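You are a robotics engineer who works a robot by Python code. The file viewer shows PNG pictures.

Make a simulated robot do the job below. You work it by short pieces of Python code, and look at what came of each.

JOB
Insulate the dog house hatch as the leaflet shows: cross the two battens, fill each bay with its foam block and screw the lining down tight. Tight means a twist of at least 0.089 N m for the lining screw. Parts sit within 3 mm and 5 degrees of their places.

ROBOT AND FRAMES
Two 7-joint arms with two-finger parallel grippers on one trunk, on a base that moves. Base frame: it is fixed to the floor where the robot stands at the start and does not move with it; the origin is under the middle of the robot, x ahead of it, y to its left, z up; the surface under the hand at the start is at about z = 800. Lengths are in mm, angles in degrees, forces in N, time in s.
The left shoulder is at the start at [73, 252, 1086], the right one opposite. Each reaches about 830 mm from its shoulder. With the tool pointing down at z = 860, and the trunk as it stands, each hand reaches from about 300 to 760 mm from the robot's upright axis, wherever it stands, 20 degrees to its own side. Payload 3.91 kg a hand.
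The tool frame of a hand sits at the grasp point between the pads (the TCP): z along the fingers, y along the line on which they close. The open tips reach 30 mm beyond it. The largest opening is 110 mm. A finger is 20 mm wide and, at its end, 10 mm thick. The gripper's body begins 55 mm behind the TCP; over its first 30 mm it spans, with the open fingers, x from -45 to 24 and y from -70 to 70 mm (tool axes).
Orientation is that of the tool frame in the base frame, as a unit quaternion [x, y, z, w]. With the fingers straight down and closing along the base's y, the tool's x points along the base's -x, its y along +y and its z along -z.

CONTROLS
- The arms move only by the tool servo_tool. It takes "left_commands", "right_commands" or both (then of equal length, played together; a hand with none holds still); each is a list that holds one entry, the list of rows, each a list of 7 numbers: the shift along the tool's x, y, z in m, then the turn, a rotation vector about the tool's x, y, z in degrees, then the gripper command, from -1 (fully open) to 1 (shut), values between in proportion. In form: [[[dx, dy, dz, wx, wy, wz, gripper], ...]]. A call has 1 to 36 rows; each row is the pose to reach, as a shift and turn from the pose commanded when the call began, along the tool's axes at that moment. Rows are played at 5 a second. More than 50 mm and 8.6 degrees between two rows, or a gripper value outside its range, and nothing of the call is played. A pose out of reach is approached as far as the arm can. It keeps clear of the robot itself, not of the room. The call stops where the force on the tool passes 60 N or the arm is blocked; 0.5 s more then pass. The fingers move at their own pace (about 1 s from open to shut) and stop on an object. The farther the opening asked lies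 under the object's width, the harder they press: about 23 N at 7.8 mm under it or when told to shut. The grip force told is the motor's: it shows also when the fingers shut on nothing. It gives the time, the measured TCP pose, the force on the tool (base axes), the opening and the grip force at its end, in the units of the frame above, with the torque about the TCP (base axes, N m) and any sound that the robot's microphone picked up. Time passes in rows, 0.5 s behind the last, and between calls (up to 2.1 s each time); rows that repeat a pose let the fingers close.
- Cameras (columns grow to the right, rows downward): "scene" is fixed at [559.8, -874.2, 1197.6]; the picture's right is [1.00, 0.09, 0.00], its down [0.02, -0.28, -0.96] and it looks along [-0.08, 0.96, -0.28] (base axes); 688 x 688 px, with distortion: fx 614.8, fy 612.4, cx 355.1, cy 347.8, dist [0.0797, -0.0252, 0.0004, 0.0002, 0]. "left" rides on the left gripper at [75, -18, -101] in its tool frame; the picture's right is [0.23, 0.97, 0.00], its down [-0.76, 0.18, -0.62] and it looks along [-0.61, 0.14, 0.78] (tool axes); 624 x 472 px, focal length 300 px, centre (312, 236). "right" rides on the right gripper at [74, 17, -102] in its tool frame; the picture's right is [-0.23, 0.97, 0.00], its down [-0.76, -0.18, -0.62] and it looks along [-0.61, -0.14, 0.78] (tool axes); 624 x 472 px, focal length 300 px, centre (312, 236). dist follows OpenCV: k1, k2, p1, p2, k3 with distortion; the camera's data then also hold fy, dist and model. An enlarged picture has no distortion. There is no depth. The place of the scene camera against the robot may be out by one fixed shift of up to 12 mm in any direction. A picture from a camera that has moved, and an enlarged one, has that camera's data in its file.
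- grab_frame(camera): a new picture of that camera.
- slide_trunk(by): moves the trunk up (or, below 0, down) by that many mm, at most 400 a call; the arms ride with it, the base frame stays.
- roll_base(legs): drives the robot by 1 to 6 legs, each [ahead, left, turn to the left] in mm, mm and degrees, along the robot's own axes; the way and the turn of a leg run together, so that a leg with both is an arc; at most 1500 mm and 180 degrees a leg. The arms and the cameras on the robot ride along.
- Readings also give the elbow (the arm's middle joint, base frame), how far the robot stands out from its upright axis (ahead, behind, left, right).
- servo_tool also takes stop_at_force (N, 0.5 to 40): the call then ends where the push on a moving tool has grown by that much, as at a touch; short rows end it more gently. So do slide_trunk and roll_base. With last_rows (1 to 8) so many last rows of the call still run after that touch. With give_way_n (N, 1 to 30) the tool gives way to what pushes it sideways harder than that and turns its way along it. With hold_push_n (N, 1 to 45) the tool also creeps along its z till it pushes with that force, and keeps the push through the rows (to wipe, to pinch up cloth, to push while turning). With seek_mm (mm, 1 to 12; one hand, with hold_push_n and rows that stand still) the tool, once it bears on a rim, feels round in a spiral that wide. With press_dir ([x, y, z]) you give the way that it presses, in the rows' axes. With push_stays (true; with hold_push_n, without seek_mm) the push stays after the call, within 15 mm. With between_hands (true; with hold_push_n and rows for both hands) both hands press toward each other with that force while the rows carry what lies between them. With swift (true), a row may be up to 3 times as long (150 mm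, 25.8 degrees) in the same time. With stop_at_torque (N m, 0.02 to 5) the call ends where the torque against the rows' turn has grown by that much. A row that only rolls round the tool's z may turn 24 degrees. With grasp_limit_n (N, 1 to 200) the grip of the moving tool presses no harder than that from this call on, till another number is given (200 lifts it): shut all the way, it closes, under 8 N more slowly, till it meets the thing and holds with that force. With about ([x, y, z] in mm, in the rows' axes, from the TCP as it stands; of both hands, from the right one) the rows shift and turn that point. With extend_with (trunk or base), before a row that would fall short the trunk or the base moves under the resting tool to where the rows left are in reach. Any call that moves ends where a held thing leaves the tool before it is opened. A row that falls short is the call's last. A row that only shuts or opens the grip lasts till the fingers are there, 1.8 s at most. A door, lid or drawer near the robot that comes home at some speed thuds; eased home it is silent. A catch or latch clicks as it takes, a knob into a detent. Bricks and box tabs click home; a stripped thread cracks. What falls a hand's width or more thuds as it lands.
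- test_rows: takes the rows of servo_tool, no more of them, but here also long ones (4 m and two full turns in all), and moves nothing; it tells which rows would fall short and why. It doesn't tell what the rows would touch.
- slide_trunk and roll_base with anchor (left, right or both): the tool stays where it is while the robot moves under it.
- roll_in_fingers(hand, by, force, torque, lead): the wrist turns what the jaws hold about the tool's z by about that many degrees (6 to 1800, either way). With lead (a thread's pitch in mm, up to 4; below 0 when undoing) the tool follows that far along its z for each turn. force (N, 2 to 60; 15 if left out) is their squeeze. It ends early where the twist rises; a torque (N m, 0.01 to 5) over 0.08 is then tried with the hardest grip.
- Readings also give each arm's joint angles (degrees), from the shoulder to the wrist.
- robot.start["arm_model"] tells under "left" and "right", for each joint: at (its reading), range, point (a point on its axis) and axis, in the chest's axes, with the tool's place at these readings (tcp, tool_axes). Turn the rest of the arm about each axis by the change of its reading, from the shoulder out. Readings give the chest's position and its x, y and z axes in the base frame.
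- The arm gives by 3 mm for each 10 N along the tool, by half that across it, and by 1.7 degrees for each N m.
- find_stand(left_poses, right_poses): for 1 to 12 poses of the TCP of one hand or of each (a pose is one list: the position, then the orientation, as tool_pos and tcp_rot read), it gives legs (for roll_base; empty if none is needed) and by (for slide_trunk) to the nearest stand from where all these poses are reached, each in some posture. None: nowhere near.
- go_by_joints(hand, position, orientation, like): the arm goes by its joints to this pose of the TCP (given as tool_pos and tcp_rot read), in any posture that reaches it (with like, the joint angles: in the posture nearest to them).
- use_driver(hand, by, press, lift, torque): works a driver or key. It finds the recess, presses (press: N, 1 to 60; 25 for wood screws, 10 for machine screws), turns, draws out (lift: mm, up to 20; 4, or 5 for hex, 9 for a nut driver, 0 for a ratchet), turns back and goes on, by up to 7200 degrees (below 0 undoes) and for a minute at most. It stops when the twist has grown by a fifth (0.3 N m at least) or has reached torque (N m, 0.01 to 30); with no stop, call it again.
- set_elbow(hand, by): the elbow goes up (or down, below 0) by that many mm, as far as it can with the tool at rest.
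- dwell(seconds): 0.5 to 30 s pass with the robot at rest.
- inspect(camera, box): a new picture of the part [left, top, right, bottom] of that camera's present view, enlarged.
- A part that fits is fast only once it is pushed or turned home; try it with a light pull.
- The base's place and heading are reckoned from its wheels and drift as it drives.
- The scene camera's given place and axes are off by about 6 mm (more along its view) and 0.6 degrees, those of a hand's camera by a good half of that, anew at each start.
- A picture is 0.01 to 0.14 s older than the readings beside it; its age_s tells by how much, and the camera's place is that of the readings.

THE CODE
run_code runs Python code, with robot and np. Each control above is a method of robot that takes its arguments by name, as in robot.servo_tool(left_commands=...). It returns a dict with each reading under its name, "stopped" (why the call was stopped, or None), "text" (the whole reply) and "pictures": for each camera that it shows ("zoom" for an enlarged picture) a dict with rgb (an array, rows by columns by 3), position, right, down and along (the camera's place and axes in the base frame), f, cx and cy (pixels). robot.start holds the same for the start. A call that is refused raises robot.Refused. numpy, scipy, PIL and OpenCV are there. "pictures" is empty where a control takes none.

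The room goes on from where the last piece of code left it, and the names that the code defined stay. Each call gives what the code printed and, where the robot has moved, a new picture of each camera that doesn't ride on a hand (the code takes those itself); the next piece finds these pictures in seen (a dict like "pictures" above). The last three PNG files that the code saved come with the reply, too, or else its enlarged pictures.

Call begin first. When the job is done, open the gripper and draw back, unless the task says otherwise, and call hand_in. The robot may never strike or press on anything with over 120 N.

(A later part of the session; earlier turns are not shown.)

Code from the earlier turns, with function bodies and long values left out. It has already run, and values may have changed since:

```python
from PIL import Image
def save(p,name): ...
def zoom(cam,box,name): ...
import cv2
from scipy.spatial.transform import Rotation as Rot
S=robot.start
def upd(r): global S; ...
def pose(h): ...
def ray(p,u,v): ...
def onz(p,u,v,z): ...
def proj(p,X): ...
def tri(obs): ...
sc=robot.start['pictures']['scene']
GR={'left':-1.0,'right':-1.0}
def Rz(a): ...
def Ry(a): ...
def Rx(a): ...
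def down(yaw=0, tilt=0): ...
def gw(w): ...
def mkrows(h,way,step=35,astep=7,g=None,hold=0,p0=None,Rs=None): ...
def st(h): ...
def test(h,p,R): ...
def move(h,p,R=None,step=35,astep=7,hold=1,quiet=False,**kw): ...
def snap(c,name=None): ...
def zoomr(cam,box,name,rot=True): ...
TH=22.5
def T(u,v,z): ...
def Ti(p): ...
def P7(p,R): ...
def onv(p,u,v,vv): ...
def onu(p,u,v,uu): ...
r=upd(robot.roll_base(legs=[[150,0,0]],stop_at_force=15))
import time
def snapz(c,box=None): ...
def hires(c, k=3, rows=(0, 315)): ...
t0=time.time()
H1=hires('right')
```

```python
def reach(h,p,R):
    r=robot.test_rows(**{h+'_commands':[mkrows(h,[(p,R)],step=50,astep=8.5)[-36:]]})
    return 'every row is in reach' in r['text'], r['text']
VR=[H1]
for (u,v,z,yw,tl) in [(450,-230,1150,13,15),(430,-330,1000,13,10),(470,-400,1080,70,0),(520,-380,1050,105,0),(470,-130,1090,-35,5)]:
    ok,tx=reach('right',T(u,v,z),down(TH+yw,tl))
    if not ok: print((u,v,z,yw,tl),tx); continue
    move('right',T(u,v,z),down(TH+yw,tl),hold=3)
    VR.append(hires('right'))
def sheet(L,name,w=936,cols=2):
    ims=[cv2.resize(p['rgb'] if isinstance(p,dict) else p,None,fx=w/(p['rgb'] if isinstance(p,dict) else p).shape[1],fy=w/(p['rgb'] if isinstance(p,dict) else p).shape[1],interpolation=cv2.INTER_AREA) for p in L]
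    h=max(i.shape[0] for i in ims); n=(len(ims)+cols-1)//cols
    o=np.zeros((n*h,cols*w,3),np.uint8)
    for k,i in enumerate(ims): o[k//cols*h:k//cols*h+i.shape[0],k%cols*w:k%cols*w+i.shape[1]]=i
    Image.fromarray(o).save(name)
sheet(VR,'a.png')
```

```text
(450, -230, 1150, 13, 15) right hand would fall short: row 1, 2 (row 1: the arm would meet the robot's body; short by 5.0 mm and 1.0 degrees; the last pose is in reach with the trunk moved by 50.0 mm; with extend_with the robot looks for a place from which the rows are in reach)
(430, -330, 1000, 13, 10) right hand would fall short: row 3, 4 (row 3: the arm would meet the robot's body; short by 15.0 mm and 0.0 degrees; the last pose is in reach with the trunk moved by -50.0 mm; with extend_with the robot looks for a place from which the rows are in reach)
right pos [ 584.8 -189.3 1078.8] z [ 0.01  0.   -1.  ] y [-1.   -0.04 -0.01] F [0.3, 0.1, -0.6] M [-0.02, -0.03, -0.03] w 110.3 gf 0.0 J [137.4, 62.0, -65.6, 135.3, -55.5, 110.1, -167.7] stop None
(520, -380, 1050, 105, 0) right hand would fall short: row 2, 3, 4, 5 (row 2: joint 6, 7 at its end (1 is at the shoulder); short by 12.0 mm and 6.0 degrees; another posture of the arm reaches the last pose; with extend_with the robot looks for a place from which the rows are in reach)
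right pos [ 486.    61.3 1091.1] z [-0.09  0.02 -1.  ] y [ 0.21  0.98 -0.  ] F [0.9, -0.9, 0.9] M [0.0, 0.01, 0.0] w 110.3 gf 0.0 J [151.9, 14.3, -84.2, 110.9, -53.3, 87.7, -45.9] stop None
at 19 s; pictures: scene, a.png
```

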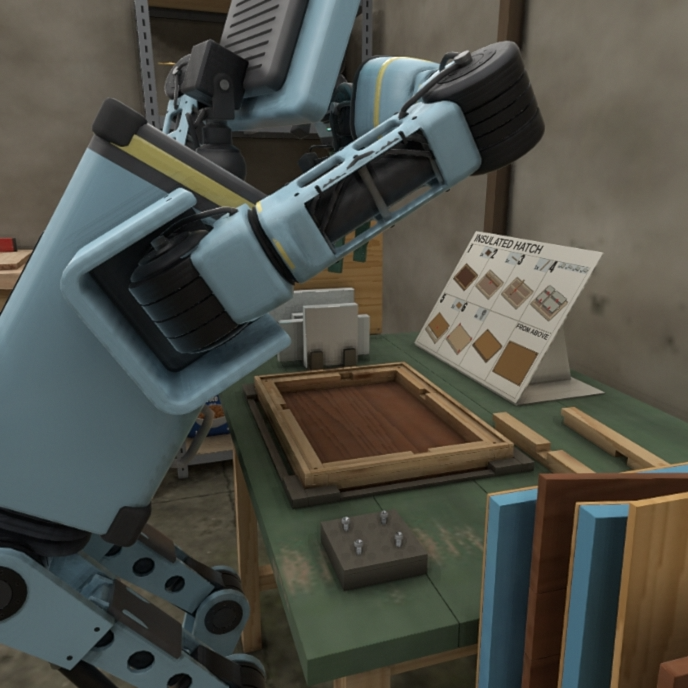

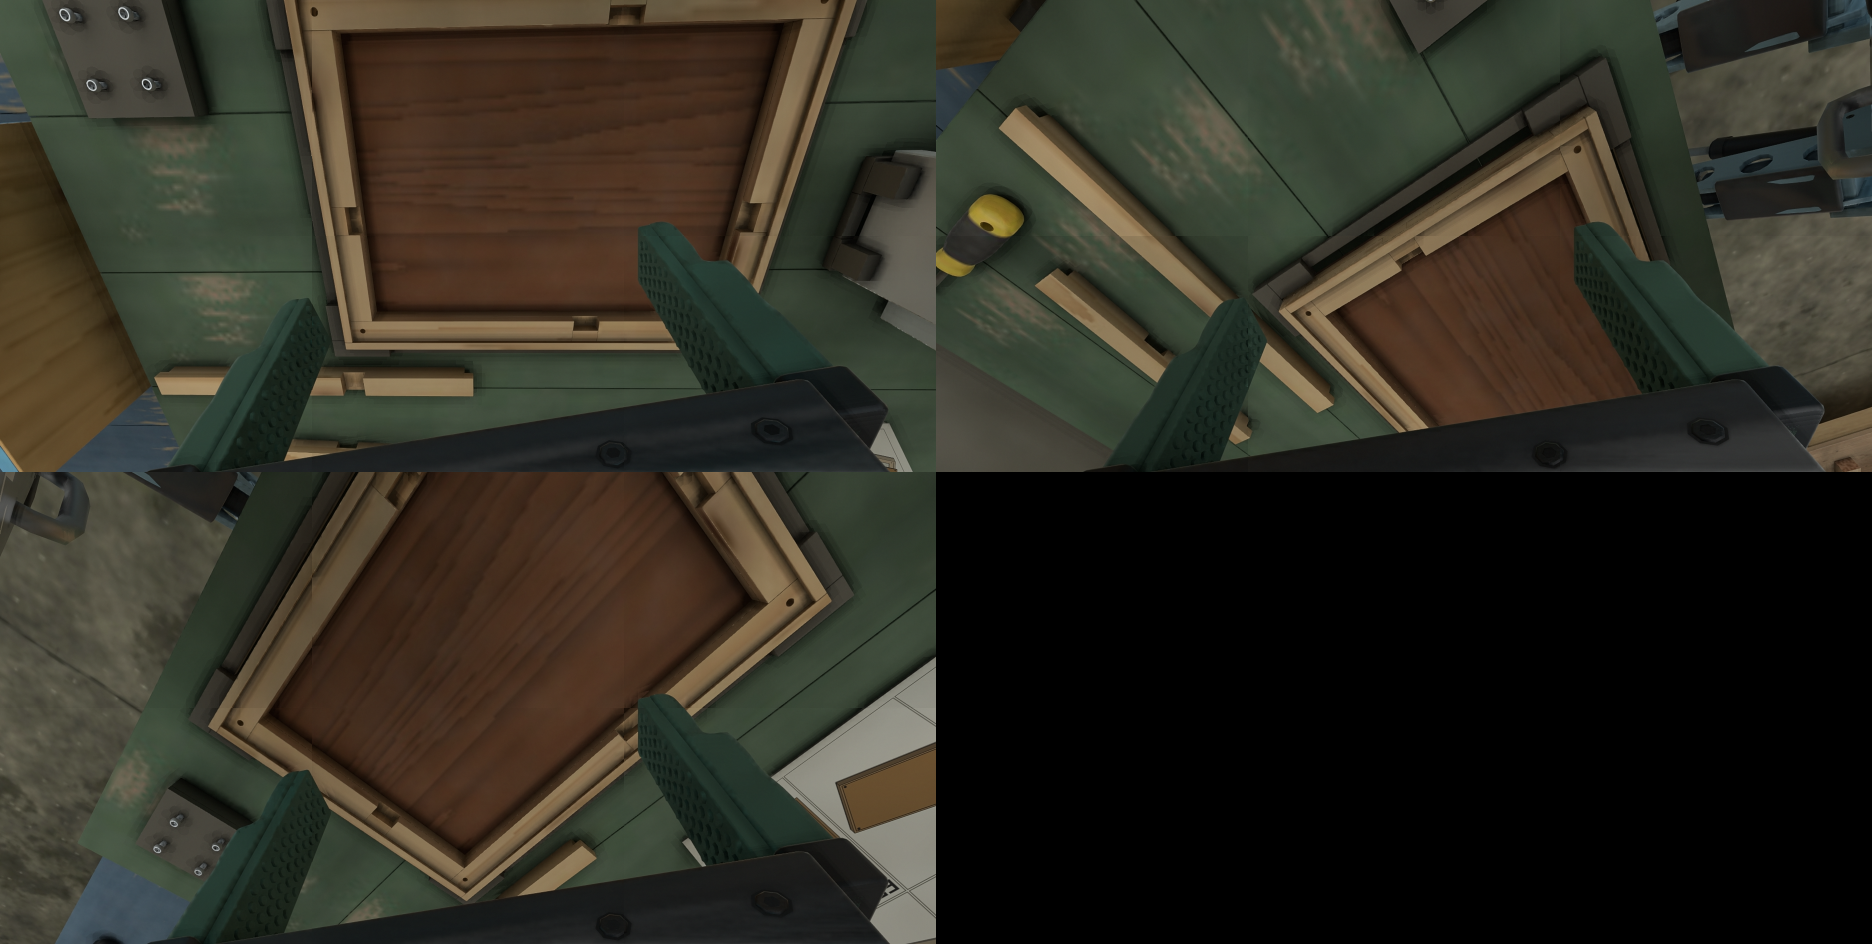

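```python
def views(h,L,lst):
    for (u,v,z,yw,tl) in lst:
        ok,tx=reach(h,T(u,v,z),down(TH+yw,tl))
        if not ok: print((u,v,z,yw,tl),tx); continue
        move(h,T(u,v,z),down(TH+yw,tl),hold=3)
        L.append(hires(h))
views('right',VR,[(480,-200,1010,-70,0),(480,-250,960,-100,0),(560,-280,960,-30,10),(470,-400,1000,13,5),(450,-420,1000,55,5),(560,-150,1000,20,15)])
sheet(VR[3:],'a.png')
```

```text
right pos [ 517.4   -1.4 1009.3] z [ 0. -0. -1.] y [ 0.74  0.67 -0.  ] F [0.7, 0.7, -0.5] M [-0.02, -0.01, -0.03] w 110.3 gf 0.2 J [150.3, 24.7, -95.0, 127.8, -63.8, 80.1, -8.9] stop None
right pos [540.3 -47.  960.6] z [-0.  0. -1.] y [ 0.98  0.22 -0.  ] F [0.2, -0.2, -0.6] M [0.0, 0.0, 0.01] w 110.3 gf 0.0 J [150.2, 33.2, -104.3, 135.6, -70.6, 74.7, 17.4] stop None
right pos [625.4 -46.6 959.5] z [-0.17  0.03 -0.98] y [0.13 0.99 0.  ] F [0.6, -0.1, -0.5] M [-0.02, 0.0, 0.02] w 110.3 gf 0.0 J [137.1, 41.7, -97.5, 119.2, -68.2, 83.9, -73.2] stop None
right pos [ 587.1 -189.4 1001.7] z [-0.07 -0.05 -1.  ] y [-0.58  0.81 -0.  ] F [-0.1, -0.5, 0.0] M [0.01, 0.0, 0.01] w 110.3 gf 0.1 J [144.2, 65.4, -90.6, 139.9, -63.5, 98.1, -115.9] stop None
(450, -420, 1000, 55, 5) right hand would fall short: row 5 (row 5: joint 4 at its end (1 is at the shoulder); short by 3.0 mm and 3.0 degrees; the last pose is in reach with the trunk moved by -50.0 mm; with extend_with the robot looks for a place from which the rows are in reach)
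right pos [575.2  79.5 998.4] z [-0.19 -0.18 -0.97] y [-0.68  0.74 -0.  ] F [0.1, 0.4, 0.2] M [0.03, -0.03, 0.0] w 110.3 gf 0.1 J [137.4, 12.3, -92.6, 96.0, -60.1, 96.0, -115.1] stop None
at 30 s; pictures: scene, a.png
```

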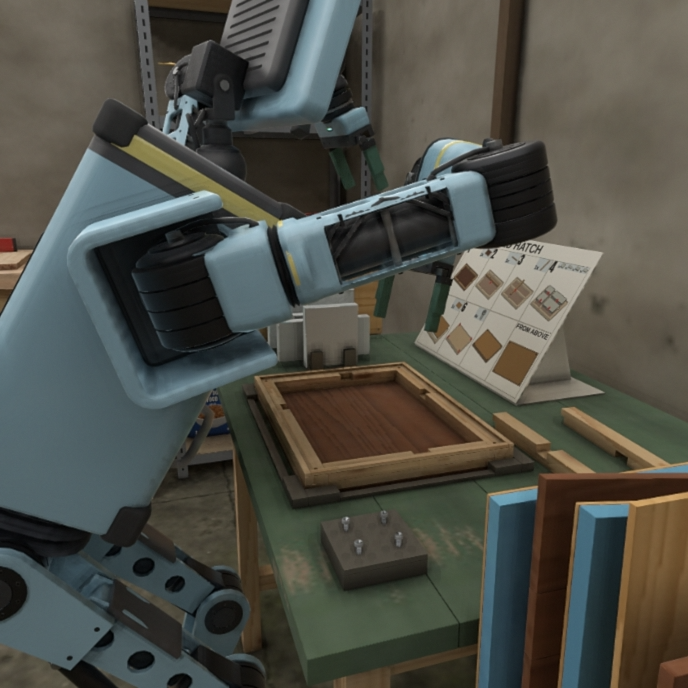

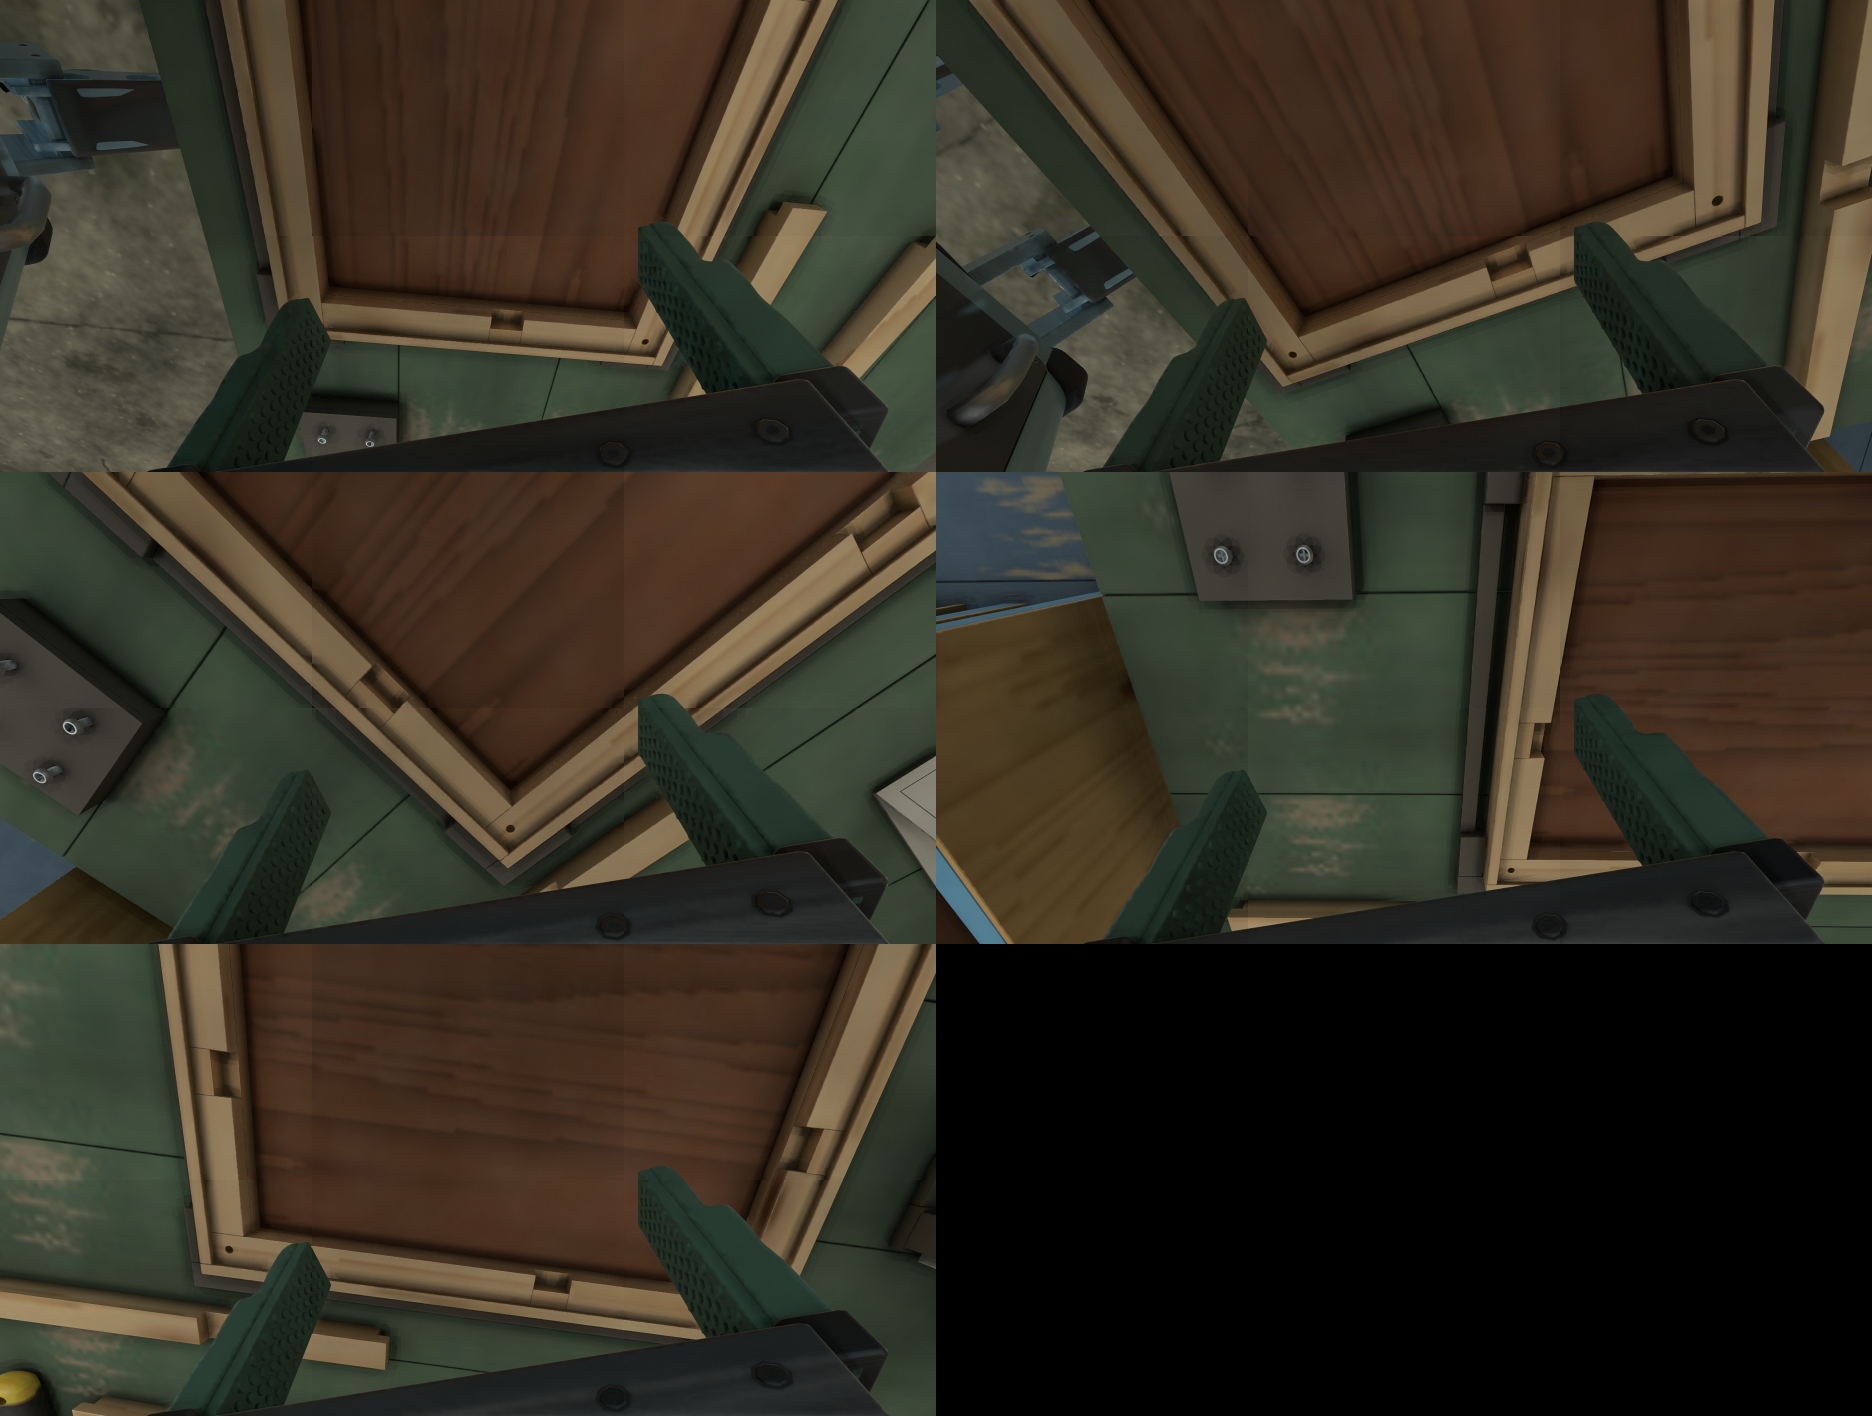

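```python
from scipy.optimize import least_squares
from scipy import ndimage as ndi
def dark(p,u,v,r=16):
    g=p['rgb'].astype(float).mean(2); u0,v0=int(u),int(v)
    y0,x0=max(0,v0-r),max(0,u0-r)
    w=g[y0:v0+r+1,x0:u0+r+1]; bg=np.median(w); 
    c=ndi.gaussian_filter(w,1.5); yy,xx=np.mgrid[:w.shape[0],:w.shape[1]]
    c2=c+ (np.hypot(yy+y0-v,xx+x0-u)>7)*1e3
    iy,ix=np.unravel_index(c2.argmin(),c.shape); th=(bg+c[iy,ix])/2
    lab,_=ndi.label(w<th); m=ndi.binary_fill_holes(lab==lab[iy,ix])
    return xx[m].mean()+x0+.5,yy[m].mean()+y0+.5
def ring(p,u,v,r=20):
    g=p['rgb'].astype(float).mean(2); u0,v0=int(u),int(v)
    y0,x0=max(0,v0-r),max(0,u0-r)
    w=g[y0:v0+r+1,x0:u0+r+1]; th=0.72*np.percentile(w,99.5)
    lab,n=ndi.label(w>th,np.ones((3,3))); k=np.argmax(np.bincount(lab.ravel())[1:])+1
    ys,xs=np.nonzero(lab==k)
    e=cv2.fitEllipse(cv2.convexHull(np.c_[xs,ys].astype(np.float32)))
    return e[0][0]+x0+.5,e[0][1]+y0+.5
man=[dict(NR=(628,23),FR=(725,662),snr=(131,29),snl=(248,26),sfr=(184,170),sfl=(294,168)),
dict(NR=(1282,298),FR=(744,627)),
dict(NR=(480,502),FR=(930,815),FL=(1580,260),snl=(348,700),snr=(314,754),sfl=(432,748),sfr=(396,800)),
dict(FR=(1290,683),snl=(643,879),sfl=(739,887)),
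dict(NR=(712,709),FR=(1562,401)),
dict(FR=(1020,713),sfl=(140,510),sfr=(79,607)),
dict(FR=(1149,796),sfr=(570,166),sfl=(734,165)),
dict(FR=(458,611))]
OBS=[];th=[]
for p,m in zip(VR,man):
    for k,(u,v) in m.items():
        q=ring(p,u,v) if k[0]=='s' else dark(p,u,v)
        OBS.append((p,k,q))
        M=np.array([[4,0,60-4*(q[0]-.5)-.5],[0,4,60-4*(q[1]-.5)-.5]]); t=cv2.warpAffine(p['rgb'],M,(120,120),flags=cv2.INTER_CUBIC).copy(); cv2.drawMarker(t,(60,60),(255,0,0),0,10); th.append(t)
sheet(th,'a.png',120,10)
CAL={'left':np.zeros(6),'right':np.zeros(6)}
def corr(p,c=None):
    if p['hand']=='scene': return p
    c=CAL[p['hand']] if c is None else c
    q=dict(p); R=p['tR']; D=R@Rot.from_rotvec(np.radians(c[3:6])).as_matrix()@R.T
    q['position']=np.array(p['position'])+R@c[:3]
    for k in ('right','down','along'): q[k]=D@np.array(p[k])
    if len(c)>6: q['f']=p['f']*(1+c[6]/100)
    return q
def calib(OBS,fixed={},nf=6):
    ks=sorted(k for k in set(o[1] for o in OBS) if k not in fixed and sum(o[1]==k for o in OBS)>1)
    OB=[o for o in OBS if o[1] in ks or o[1] in fixed]
    X0=[tri([(p,*q) for p,kk,q in OB if kk==k])[0] for k in ks]
    def res(x):
        P=dict(zip(ks,x[nf:].reshape(-1,3))); P.update(fixed)
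        return np.r_[np.concatenate([proj(corr(p,x[:nf]),P[k])[0]-q for p,k,q in OB]),x[:3]/4,x[3:6]/0.5]
    x0=np.r_[np.zeros(nf),np.ravel(X0)]
    print('before',np.sqrt(np.mean(res(x0)**2)))
    s=least_squares(res,x0); r=res(s.x)
    cov=np.linalg.inv(s.jac.T@s.jac)*np.mean(r**2)
    print('after',np.sqrt(np.mean(r**2)),s.x[:nf],'sd',np.sqrt(np.diag(cov))[:nf])
    print(r[:-6].reshape(-1,2).T)
    P=dict(zip(ks,s.x[nf:].reshape(-1,3)))
    for k in ks: print(k,Ti(P[k]))
    return s.x[:nf],P
cR,PR=calib(OBS)
_=calib(OBS,nf=7)
```

```text
before 3.3685681469541935
after 0.9190838389806356 [ 0.95  1.55 -8.67  0.17  0.45  0.4 ] sd [0.44 0.38 1.66 0.06 0.06 0.06]
[[-0.7   0.24 -0.13 -0.31  0.21 -0.04  0.21  0.2   0.21  0.77 -0.62 -1.22 -0.51 -1.04 -0.46 -0.12 -0.28  1.1   0.72 -0.43  0.22 -0.04  0.78  0.29
   0.38 -0.6 ]
 [ 0.73  1.16  1.09  1.11  1.13  1.12  0.51 -0.88 -2.98 -1.02 -1.79 -1.14 -1.39 -1.14 -0.74  0.62  0.79  1.31 -0.22  1.05  0.72  0.92  0.1  -0.65
  -0.73 -1.48]]
FR [ 631.53 -320.02  832.02]
NR [ 367.83 -321.24  833.6 ]
sfl [ 411.81 -458.43  841.48]
sfr [ 411.97 -502.78  841.47]
snl [ 367.54 -458.94  841.36]
snr [ 367.79 -502.64  842.18]
before 3.3685681469541935
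after 0.9031786031828625 [ 0.28  0.88 -7.64  0.11  0.45  0.33 -0.42] sd [0.64 0.6  1.78 0.07 0.06 0.08 0.29]
[[-0.6   0.3  -0.12 -0.28  0.29  0.   -0.03  0.24  0.06  0.38 -0.56 -1.11 -0.3  -0.74 -1.06 -0.11 -0.15  1.15  1.   -0.08  0.02 -0.17  0.46  0.24
   0.32 -0.36]
 [ 0.59  1.29  0.99  1.02  1.3   1.32  0.59 -0.67 -3.04 -1.15 -1.69 -1.03 -1.35 -1.17 -0.67  0.61  0.61  1.37 -0.14  1.    0.7   0.97  0.13 -0.82
  -0.86 -1.54]]
FR [ 631.53 -319.95  831.83]
NR [ 367.69 -321.39  833.26]
sfl [ 411.91 -458.65  841.12]
sfr [ 412.11 -502.98  841.1 ]
snl [ 367.62 -458.96  841.27]
snr [ 367.93 -502.5   842.24]
at 30 s; pictures: a.png
```

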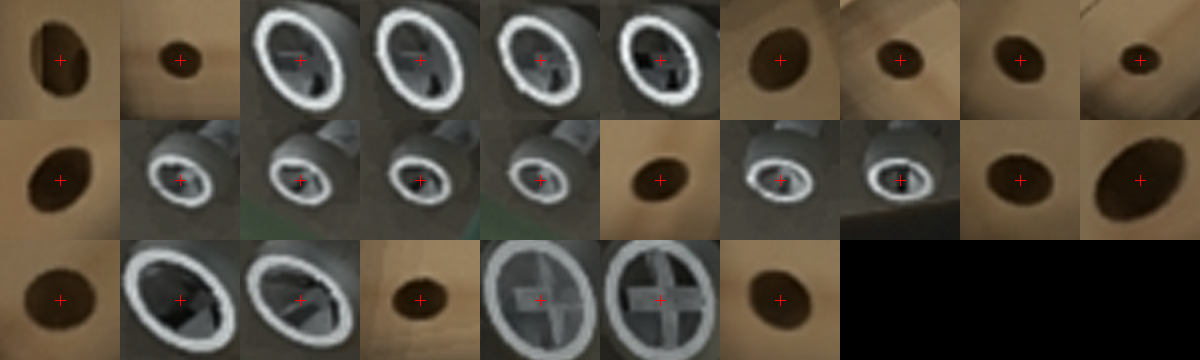

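```python
CAL['right']=cR
def grip(h,w,n=1,**kw):
    GR[h]=gw(w) if w>=0 else 1.0
    r=upd(robot.servo_tool(**{h+'_commands':[[[0,0,0,0,0,0,GR[h]]]*n]},**kw)); st(h); return r
def touch(h,d,F=3,step=2,**kw):
    p,R=pose(h)
    rows=mkrows(h,[(p+np.array(d,float),R)],step=step)
    r=upd(robot.servo_tool(**{h+'_commands':[rows[:36]]},stop_at_force=F,**kw)); st(h); print('  T',Ti(pose(h)[0])); return r
grip('right',0)
move('right',T(560,-400,950),down(TH))
move('right',T(560,-400,850),down(TH),hold=2)
Hc=hires('right'); save(Hc,'a.png')
r=touch('right',[0,0,-35],step=1.0); print(r['text'])
```

```text
right pos [575.3  79.2 998.5] z [-0.19 -0.18 -0.97] y [-0.68  0.74 -0.  ] F [-0.7, -0.1, 0.5] M [0.0, 0.03, -0.03] w 0.1 gf 17.4 J [137.4, 12.3, -92.6, 96.0, -60.1, 95.9, -115.1] stop None
right pos [ 671.1 -156.1  949.7] z [ 0.  0. -1.] y [-0.38  0.92  0.  ] F [-0.5, 1.0, -0.1] M [-0.01, -0.02, 0.02] w 0.1 gf 18.4 J [139.1, 61.9, -99.3, 128.5, -79.3, 89.7, -113.1] stop None
right pos [ 668.8 -156.   850.4] z [-0. -0. -1.] y [-0.38  0.92  0.  ] F [0.2, 0.3, 0.1] M [0.02, -0.04, 0.01] w 0.1 gf 18.4 J [127.9, 60.9, -107.1, 128.6, -94.1, 79.3, -111.4] stop None
right pos [ 669.8 -156.8  830.2] z [-0. -0. -1.] y [-0.38  0.92  0.  ] F [0.3, 0.0, 0.6] M [-0.03, -0.01, -0.03] w 0.1 gf 18.1 J [125.4, 60.5, -108.0, 128.2, -97.0, 77.6, -111.0] stop stopped in row 23 (right hand): the force on the tool changed by as much as was asked; the commanded pose now lies on the row's line, as far along as the tool got
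  T [ 558.81 -401.19  830.2 ]
t: 39.7
left_tool_pos: [484.6, 265.1, 1199.0]
left_tcp_rot: [-0.281, 0.935, 0.06, 0.208]
left_wrist_force: [-0.4, -0.6, 0.2]
left_moment: [-0.02, 0.02, 0.0]
left_width: 110.1
left_finger_force: 0.0
left_joint angles: [17.3, 140.4, 56.8, 117.4, 124.1, -81.5, 71.7]
left_elbow: [160.8, 391.2, 1345.2]
right_tool_pos: [669.8, -156.8, 830.2]
right_tcp_rot: [-0.196, 0.981, 0.0, -0.002]
right_wrist_force: [0.3, 0.0, 0.6]
right_moment: [-0.03, -0.01, -0.03]
right_width: 0.1
right_finger_force: 18.1
right_joint angles: [125.4, 60.5, -108.0, 128.2, -97.0, 77.6, -111.0]
right_elbow: [650.4, -455.5, 1088.0]
right joints allow a turn about the tool's z of: [280.0, -60.0]
trunk travel left (down, up): [-348.0, 166.0]
robot x, y, heading: [198.6, -76.2, 23.6]
stands out: [450.0, 307.0, 521.0, 597.0]
chest position: [249.2, -55.6, 1093.9]
chest axes: [[0.787, 0.3426, -0.513], [-0.3992, 0.9169, 0.0], [0.4703, 0.2048, 0.8584]]
stopped in row 23 (right hand): the force on the tool changed by as much as was asked; the commanded pose now lies on the row's line, as far along as the tool got
at 40 s; pictures: scene, a.png
```

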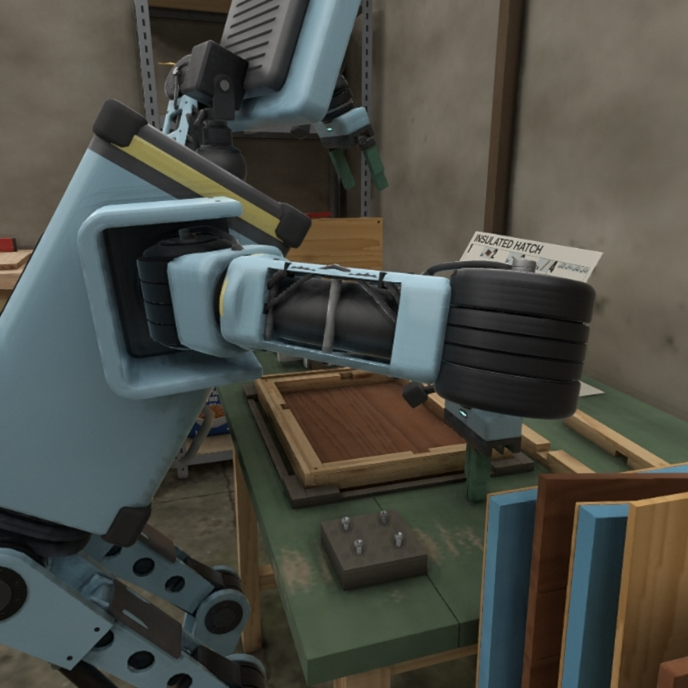

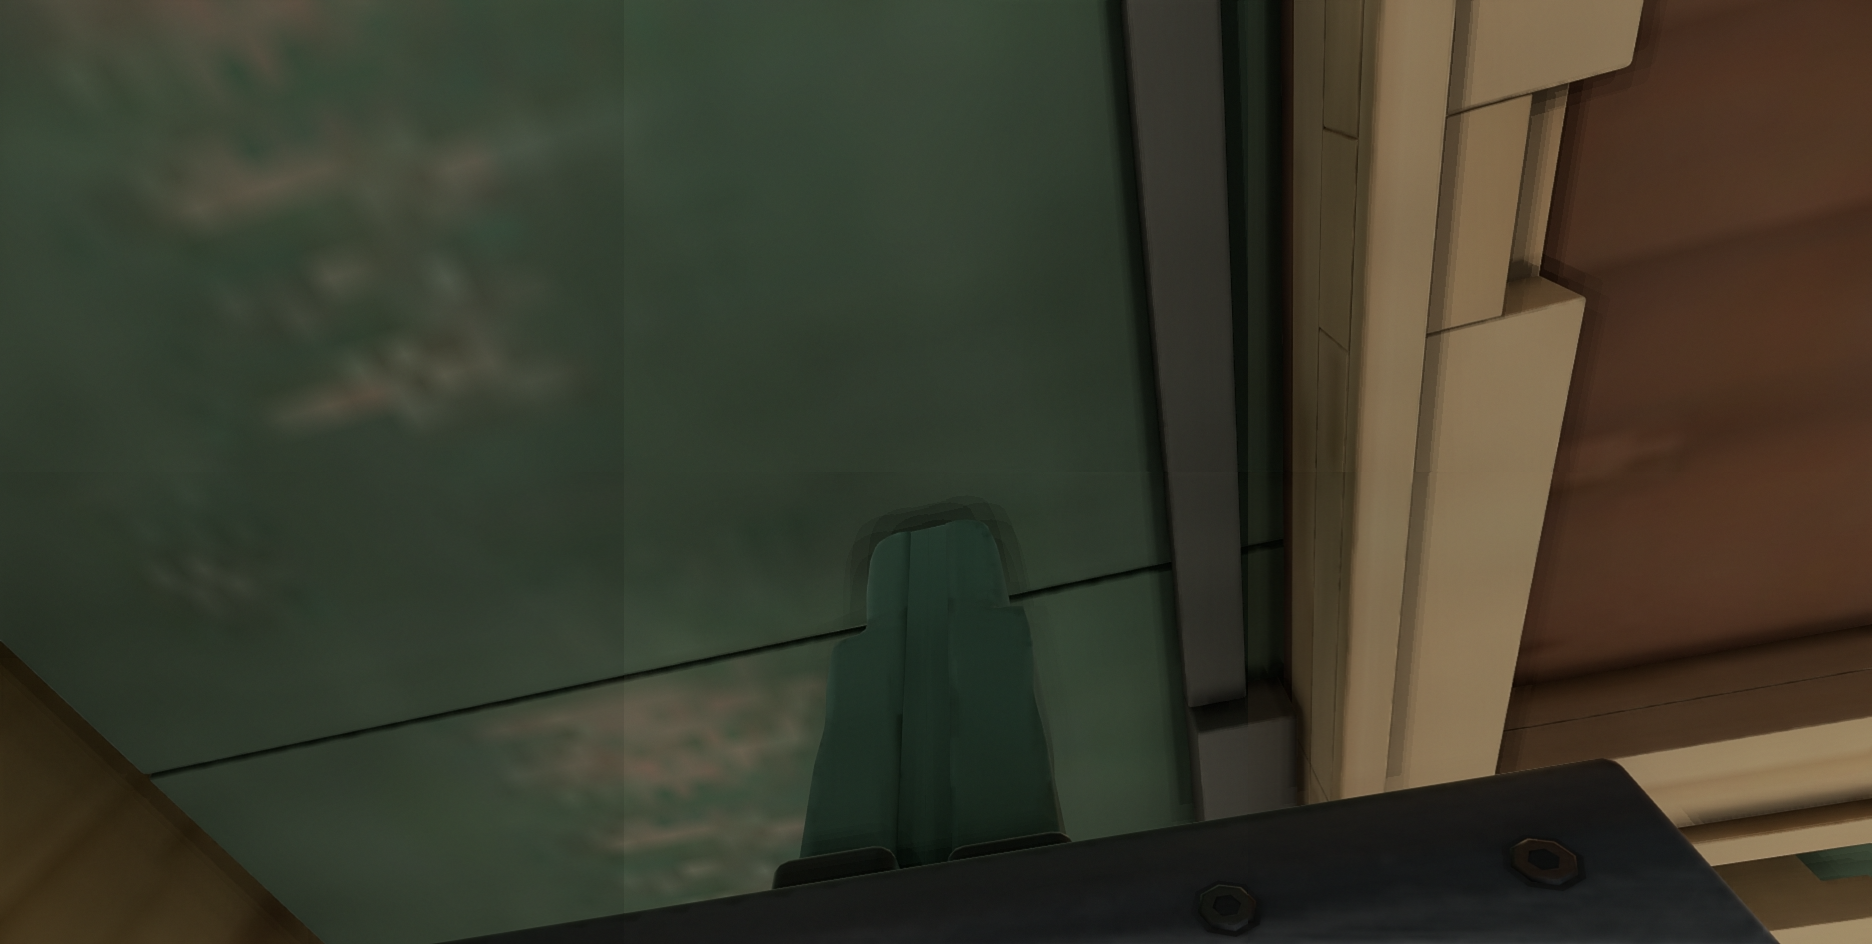

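```python
move('right',T(560,-400,890),down(TH))
print('board tops',onv(sc,487,494,-600),onv(sc,540,476,-640),onv(sc,576,504,-670), onv(sc,688,465,-600))
print('elbow',Ti(S['right_elbow']))
move('right',T(590,-312,890),down(TH),hold=2)
Hc2=hires('right'); save(Hc2,'a.png')
def ortho(p,z,ur,vr,s=4,grid=10,F=None):
    # top view; rows: u decreasing downward (far at top), cols: v decreasing to the right
    F=F or T
    q=corr(p)
    us=np.arange(ur[1],ur[0],-1/s)-.5/s; vs=np.arange(vr[1],vr[0],-1/s)-.5/s
    U,V=np.meshgrid(us,vs,indexing='ij')
    o=F(0,0,z); eu=F(1,0,z)-o; ev=F(0,1,z)-o
    X=o+U.reshape(-1,1)*eu+V.reshape(-1,1)*ev
    px=proj(q,X).reshape(U.shape+(2,)).astype(np.float32)-.5
    im=cv2.remap(p['rgb'],px[...,0],px[...,1],cv2.INTER_LINEAR)
    im=np.clip(im.astype(float)*1.35,0,255).astype(np.uint8)
    if grid:
        ov=im.copy()
        for u in np.arange(np.ceil(ur[0]/grid)*grid,ur[1],grid):
            y=int(round((ur[1]-u)*s-.5)); cv2.line(ov,(0,y),(im.shape[1],y),(0,255,255),1)
        for v in np.arange(np.ceil(vr[0]/grid)*grid,vr[1],grid):
            x=int(round((vr[1]-v)*s-.5)); cv2.line(ov,(x,0),(x,im.shape[0]),(0,255,255),1)
        im=cv2.addWeighted(ov,.25,im,.75,0)
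        k=max(1,int(np.ceil(38/(grid*s))))
        for u in np.arange(np.ceil(ur[0]/grid/k)*grid*k,ur[1],grid*k): cv2.putText(im,'%d'%u,(2,int((ur[1]-u)*s)+4),0,.4,(255,255,0),1)
        for v in np.arange(np.ceil(vr[0]/grid/k)*grid*k,vr[1],grid*k): cv2.putText(im,'%d'%v,(int((vr[1]-v)*s)-14,12),0,.4,(255,255,0),1)
    return im
print(Ti(onz(corr(Hc),500,703,800.2)),Ti(onz(corr(VR[0]),400,544,800.2)),Ti(onz(corr(VR[6]),720,643,800.2)))
Image.fromarray(ortho(VR[0],832.5,(340,670),(-370,80),s=3.5)).save('b.png')
```

```text
right pos [ 671.4 -154.6  890.8] z [-0.  0. -1.] y [-0.38  0.92  0.  ] F [-0.5, -0.3, -0.3] M [-0.05, -0.05, 0.03] w 0.1 gf 18.2 J [131.1, 61.5, -102.3, 129.1, -88.2, 84.4, -112.0] stop None
board tops [ 435.67 -600.    926.93] [ 458.27 -640.    961.05] [ 470.25 -670.    951.04] [ 647.9  -600.    923.96]
elbow [ 420.01 -672.52 1110.3 ]
right pos [663.1 -65.1 888.6] z [ 0.01 -0.   -1.  ] y [-0.37  0.93 -0.01] F [-0.8, 0.2, -0.7] M [-0.01, -0.03, 0.0] w 0.1 gf 17.5 J [129.2, 44.0, -101.0, 121.3, -87.8, 82.7, -101.9] stop None
[ 581.31 -507.92  800.2 ] [ 578.94 -492.88  800.2 ] [ 580.03 -495.6   800.2 ]
at 42 s; pictures: scene, a.png, b.png
```

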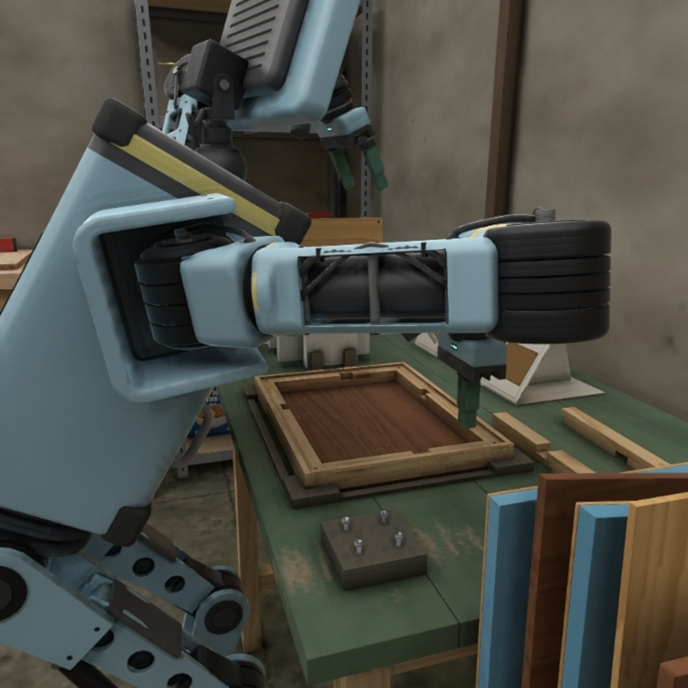

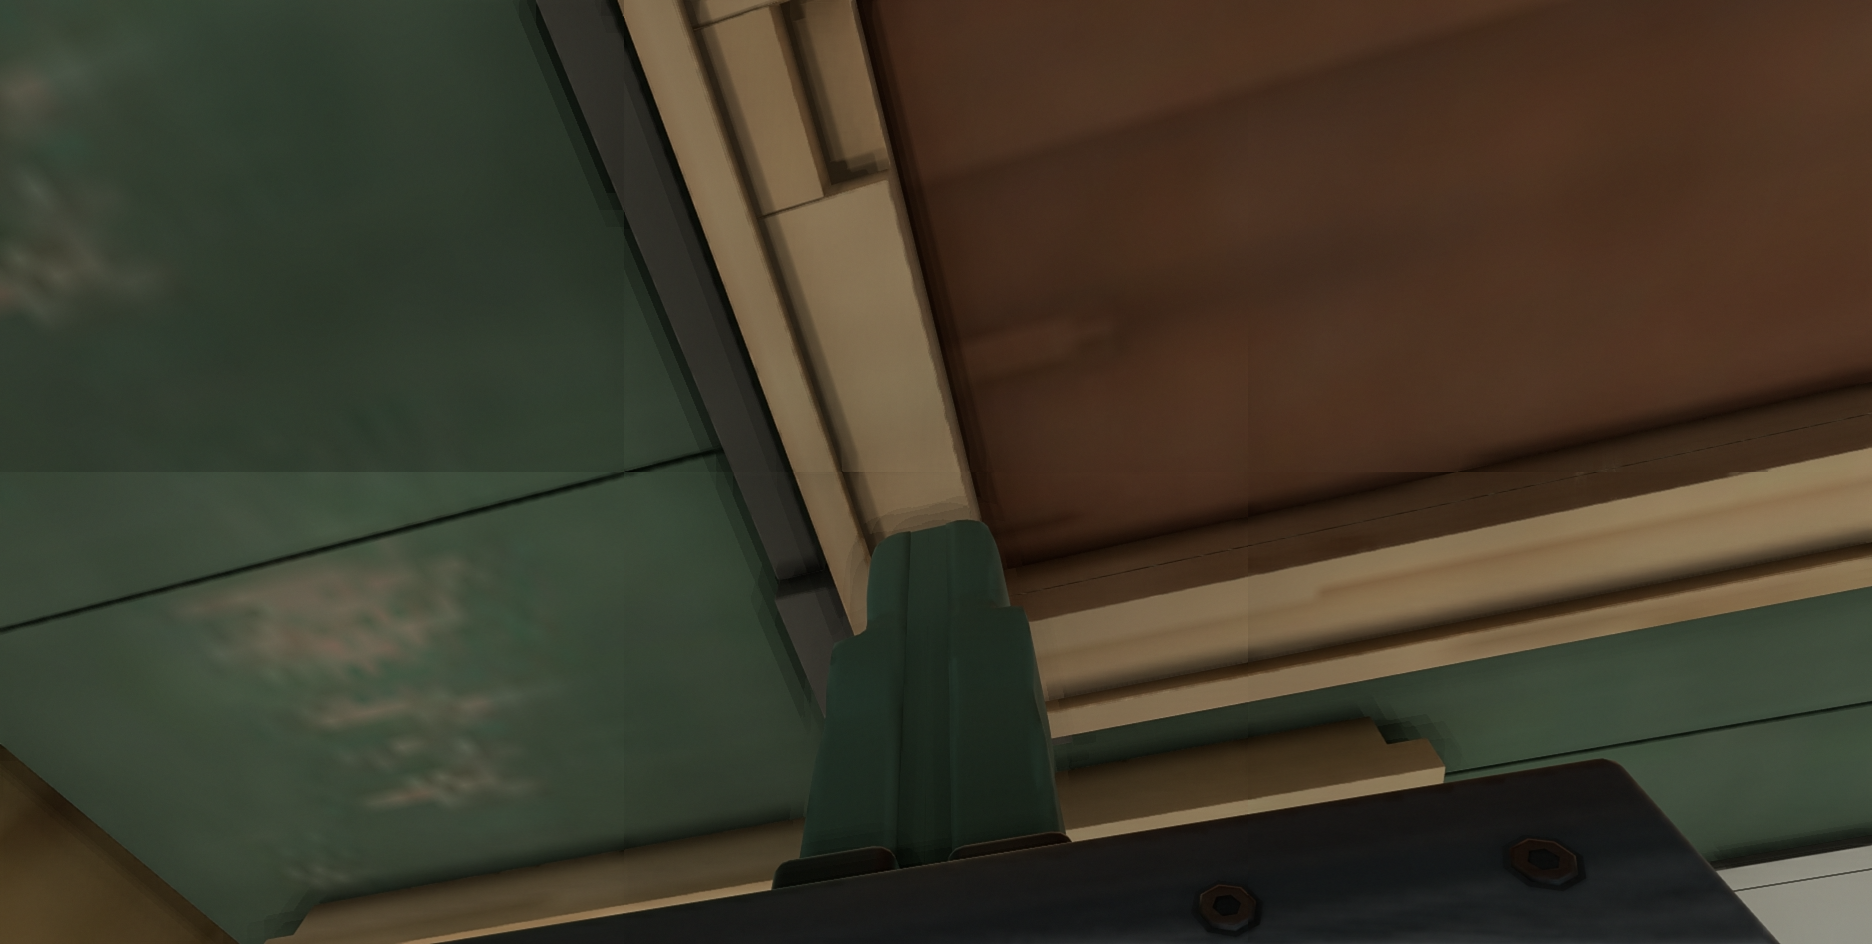

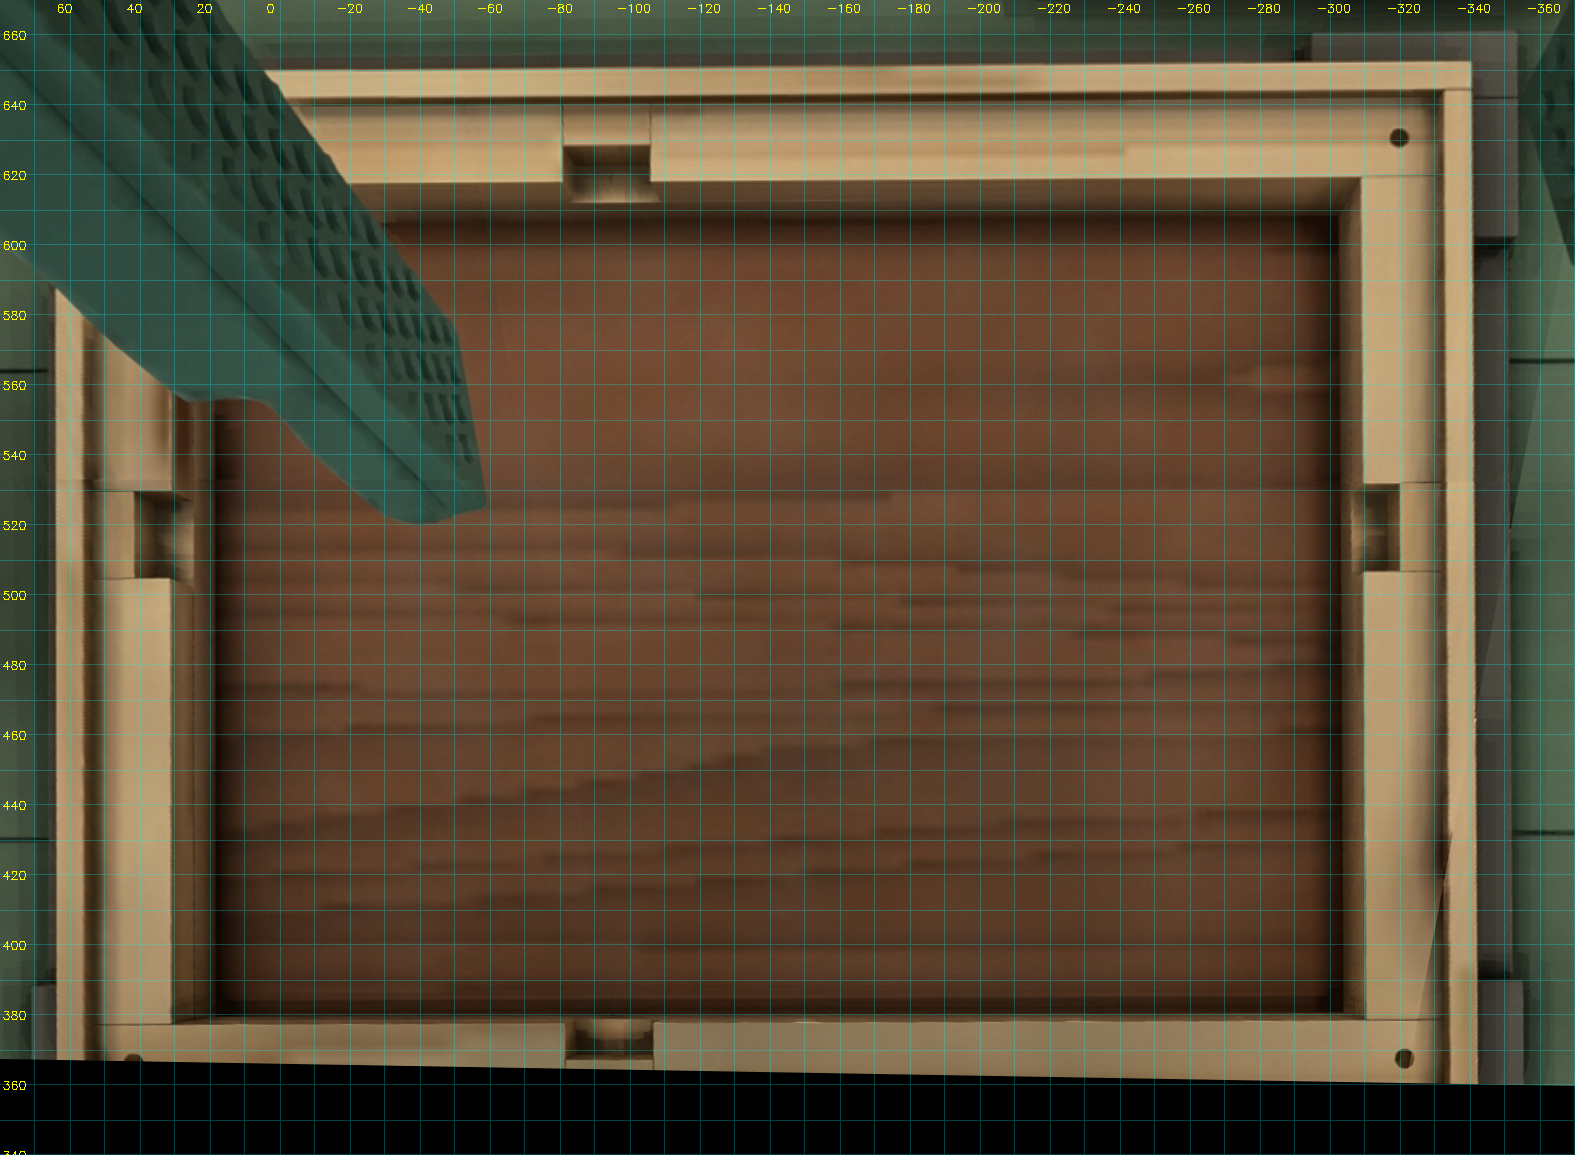

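```python
move('right',T(590,-315,875),down(TH),hold=2)
r=touch('right',[0,0,-20],step=0.8)
move('right',T(590,-315,885),down(TH))
move('right',T(570,-240,885),down(TH))
move('right',T(570,-240,855),down(TH),hold=2)
r=touch('right',[0,0,-25],step=0.8)
move('right',T(570,-240,900),down(TH))
```

```text
right pos [665.4 -63.8 876.3] z [-0. -0. -1.] y [-0.39  0.92  0.  ] F [-0.1, -0.1, 0.4] M [-0.01, 0.01, -0.01] w 0.1 gf 18.2 J [127.7, 43.9, -101.6, 120.5, -89.1, 81.8, -103.4] stop None
right pos [665.5 -63.6 860. ] z [-0. -0. -1.] y [-0.39  0.92  0.  ] F [0.9, -0.1, 0.6] M [0.01, -0.01, -0.01] w 0.1 gf 17.6 J [127.1, 43.5, -103.5, 120.2, -90.7, 79.9, -103.1] stop stopped in row 23 (right hand): the force on the tool changed by as much as was asked; the commanded pose now lies on the row's line, as far along as the tool got
  T [ 590.5  -313.43  860.  ]
right pos [664.9 -65.6 885.1] z [ 0. -0. -1.] y [-0.38  0.92 -0.  ] F [0.4, -0.1, -0.6] M [-0.03, 0.01, 0.0] w 0.1 gf 17.9 J [129.3, 44.4, -101.5, 121.0, -87.7, 82.2, -102.9] stop None
right pos [619.4  -3.6 883.9] z [-0. -0. -1.] y [-0.38  0.92 -0.  ] F [0.8, -0.1, -0.4] M [0.02, 0.0, -0.02] w 0.1 gf 18.4 J [127.9, 31.7, -100.3, 119.4, -87.7, 81.6, -91.9] stop None
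right pos [616.5  -4.8 854.4] z [ 0.01  0.01 -1.  ] y [-0.38  0.92  0.  ] F [0.2, 0.4, 0.1] M [-0.01, -0.02, 0.0] w 0.1 gf 18.7 J [124.9, 31.6, -102.2, 119.7, -92.4, 79.3, -90.9] stop None
right pos [617.4  -2.6 834.7] z [ 0.01  0.01 -1.  ] y [-0.38  0.92  0.  ] F [-0.5, -0.3, 0.1] M [-0.02, 0.0, -0.03] w 0.1 gf 18.2 J [122.8, 31.2, -103.5, 118.7, -95.0, 78.1, -91.0] stop stopped in row 28 (right hand): the force on the tool changed by as much as was asked; the commanded pose now lies on the row's line, as far along as the tool got
  T [ 569.41 -238.67  834.7 ]
right pos [620.5  -4.1 901.8] z [-0. -0. -1.] y [-0.39  0.92 -0.  ] F [-0.2, 0.5, -0.3] M [0.01, 0.01, 0.02] w 0.1 gf 17.5 J [128.4, 32.3, -97.6, 119.3, -85.9, 83.8, -92.9] stop None
at 57 s; pictures: scene
```

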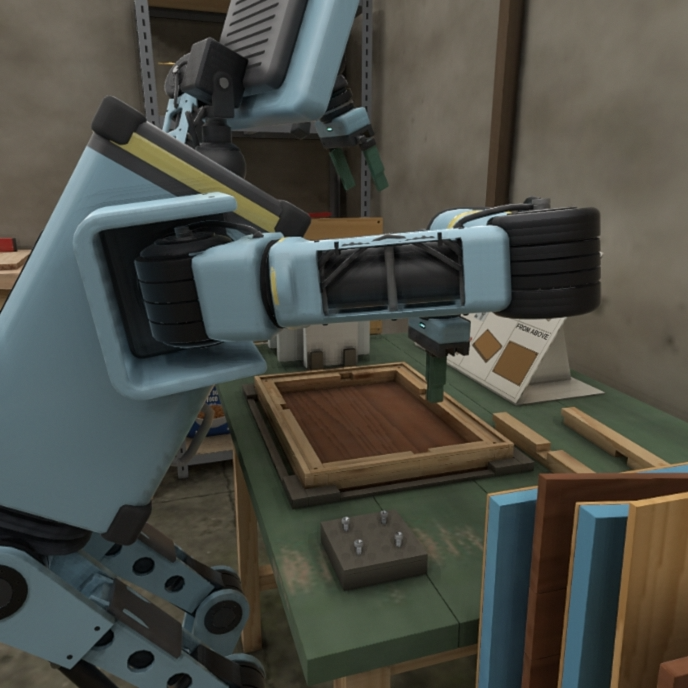

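```python
def calib(OBS,fixed={},zfix={},nf=6,pr=True):
    ks=sorted(k for k in set(o[1] for o in OBS) if k not in fixed and (sum(o[1]==k for o in OBS)>1 or k in zfix))
    OB=[o for o in OBS if o[1] in ks or o[1] in fixed]
    X0=[]
    for k in ks:
        oo=[(p,*q) for p,kk,q in OB if kk==k]
        X0.append(onz(*oo[0],zfix[k]) if k in zfix else tri(oo)[0])
    def res(x):
        P=dict(zip(ks,x[nf:].reshape(-1,3))); P.update(fixed)
        return np.r_[np.concatenate([proj(corr(p,x[:nf]),P[k])[0]-q for p,k,q in OB]),[(P[k][2]-z)*2 for k,z in zfix.items() if k in P],x[:3]/4,x[3:6]/0.5]
    x0=np.r_[np.zeros(nf),np.ravel(X0)]
    s=least_squares(res,x0); r=res(s.x)
    cov=np.linalg.inv(s.jac.T@s.jac)*np.mean(r**2)
    print('after',np.sqrt(np.mean(r**2)),s.x[:nf],'sd',np.sqrt(np.diag(cov))[:nf])
    if pr: print(r[:2*len(OB)].reshape(-1,2).T)
    P=dict(zip(ks,s.x[nf:].reshape(-1,3)))
    for k in ks: print(k,Ti(P[k]))
    return s.x[:nf],P
cR,PR=calib(OBS,zfix=dict(NR=830.2,FR=830.2,FL=830.2)); CAL['right']=cR
grip('right',110)
VB=[]
views('right',[(690,-380,1030,13,8),(720,-420,950,13,5)],VB)
for i,p in enumerate(VB): save(p,'ab'[i]+'.png')
```

```text
after 0.9338775296033757 [ 0.59  1.53 -6.02  0.2   0.46  0.35] sd [0.36 0.39 0.58 0.06 0.06 0.05]
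[[-0.48  0.25 -0.15 -0.35  0.41  0.12  0.14  0.55  0.2   0.3   0.   -0.79 -1.35 -0.8  -1.34 -0.75 -0.26 -0.63  1.15  0.84 -0.62  0.26 -0.01  1.37
   0.34  0.46 -0.52]
 [ 0.96  1.09  1.21  1.32  1.06  1.11 -0.43 -0.97 -3.2  -0.91 -0.   -1.79 -1.26 -1.48 -1.25 -0.65  0.45  0.66  0.62 -0.22  1.38  1.08  1.21  0.43
  -0.69 -0.69 -1.22]]
FL [629.27  42.66 830.2 ]
FR [ 631.21 -319.83  829.86]
NR [ 367.88 -321.44  830.82]
sfl [ 411.93 -458.47  839.01]
sfr [ 412.12 -502.8   838.99]
snl [ 367.71 -459.29  838.65]
snr [ 367.95 -503.17  839.26]
right pos [620.4  -4.1 901.8] z [-0. -0. -1.] y [-0.39  0.92 -0.  ] F [0.0, -1.3, 0.0] M [0.03, 0.0, -0.01] w 109.8 gf 0.1 J [128.4, 32.3, -97.6, 119.3, -85.8, 83.9, -92.9] stop None
at 59 s; pictures: scene
```

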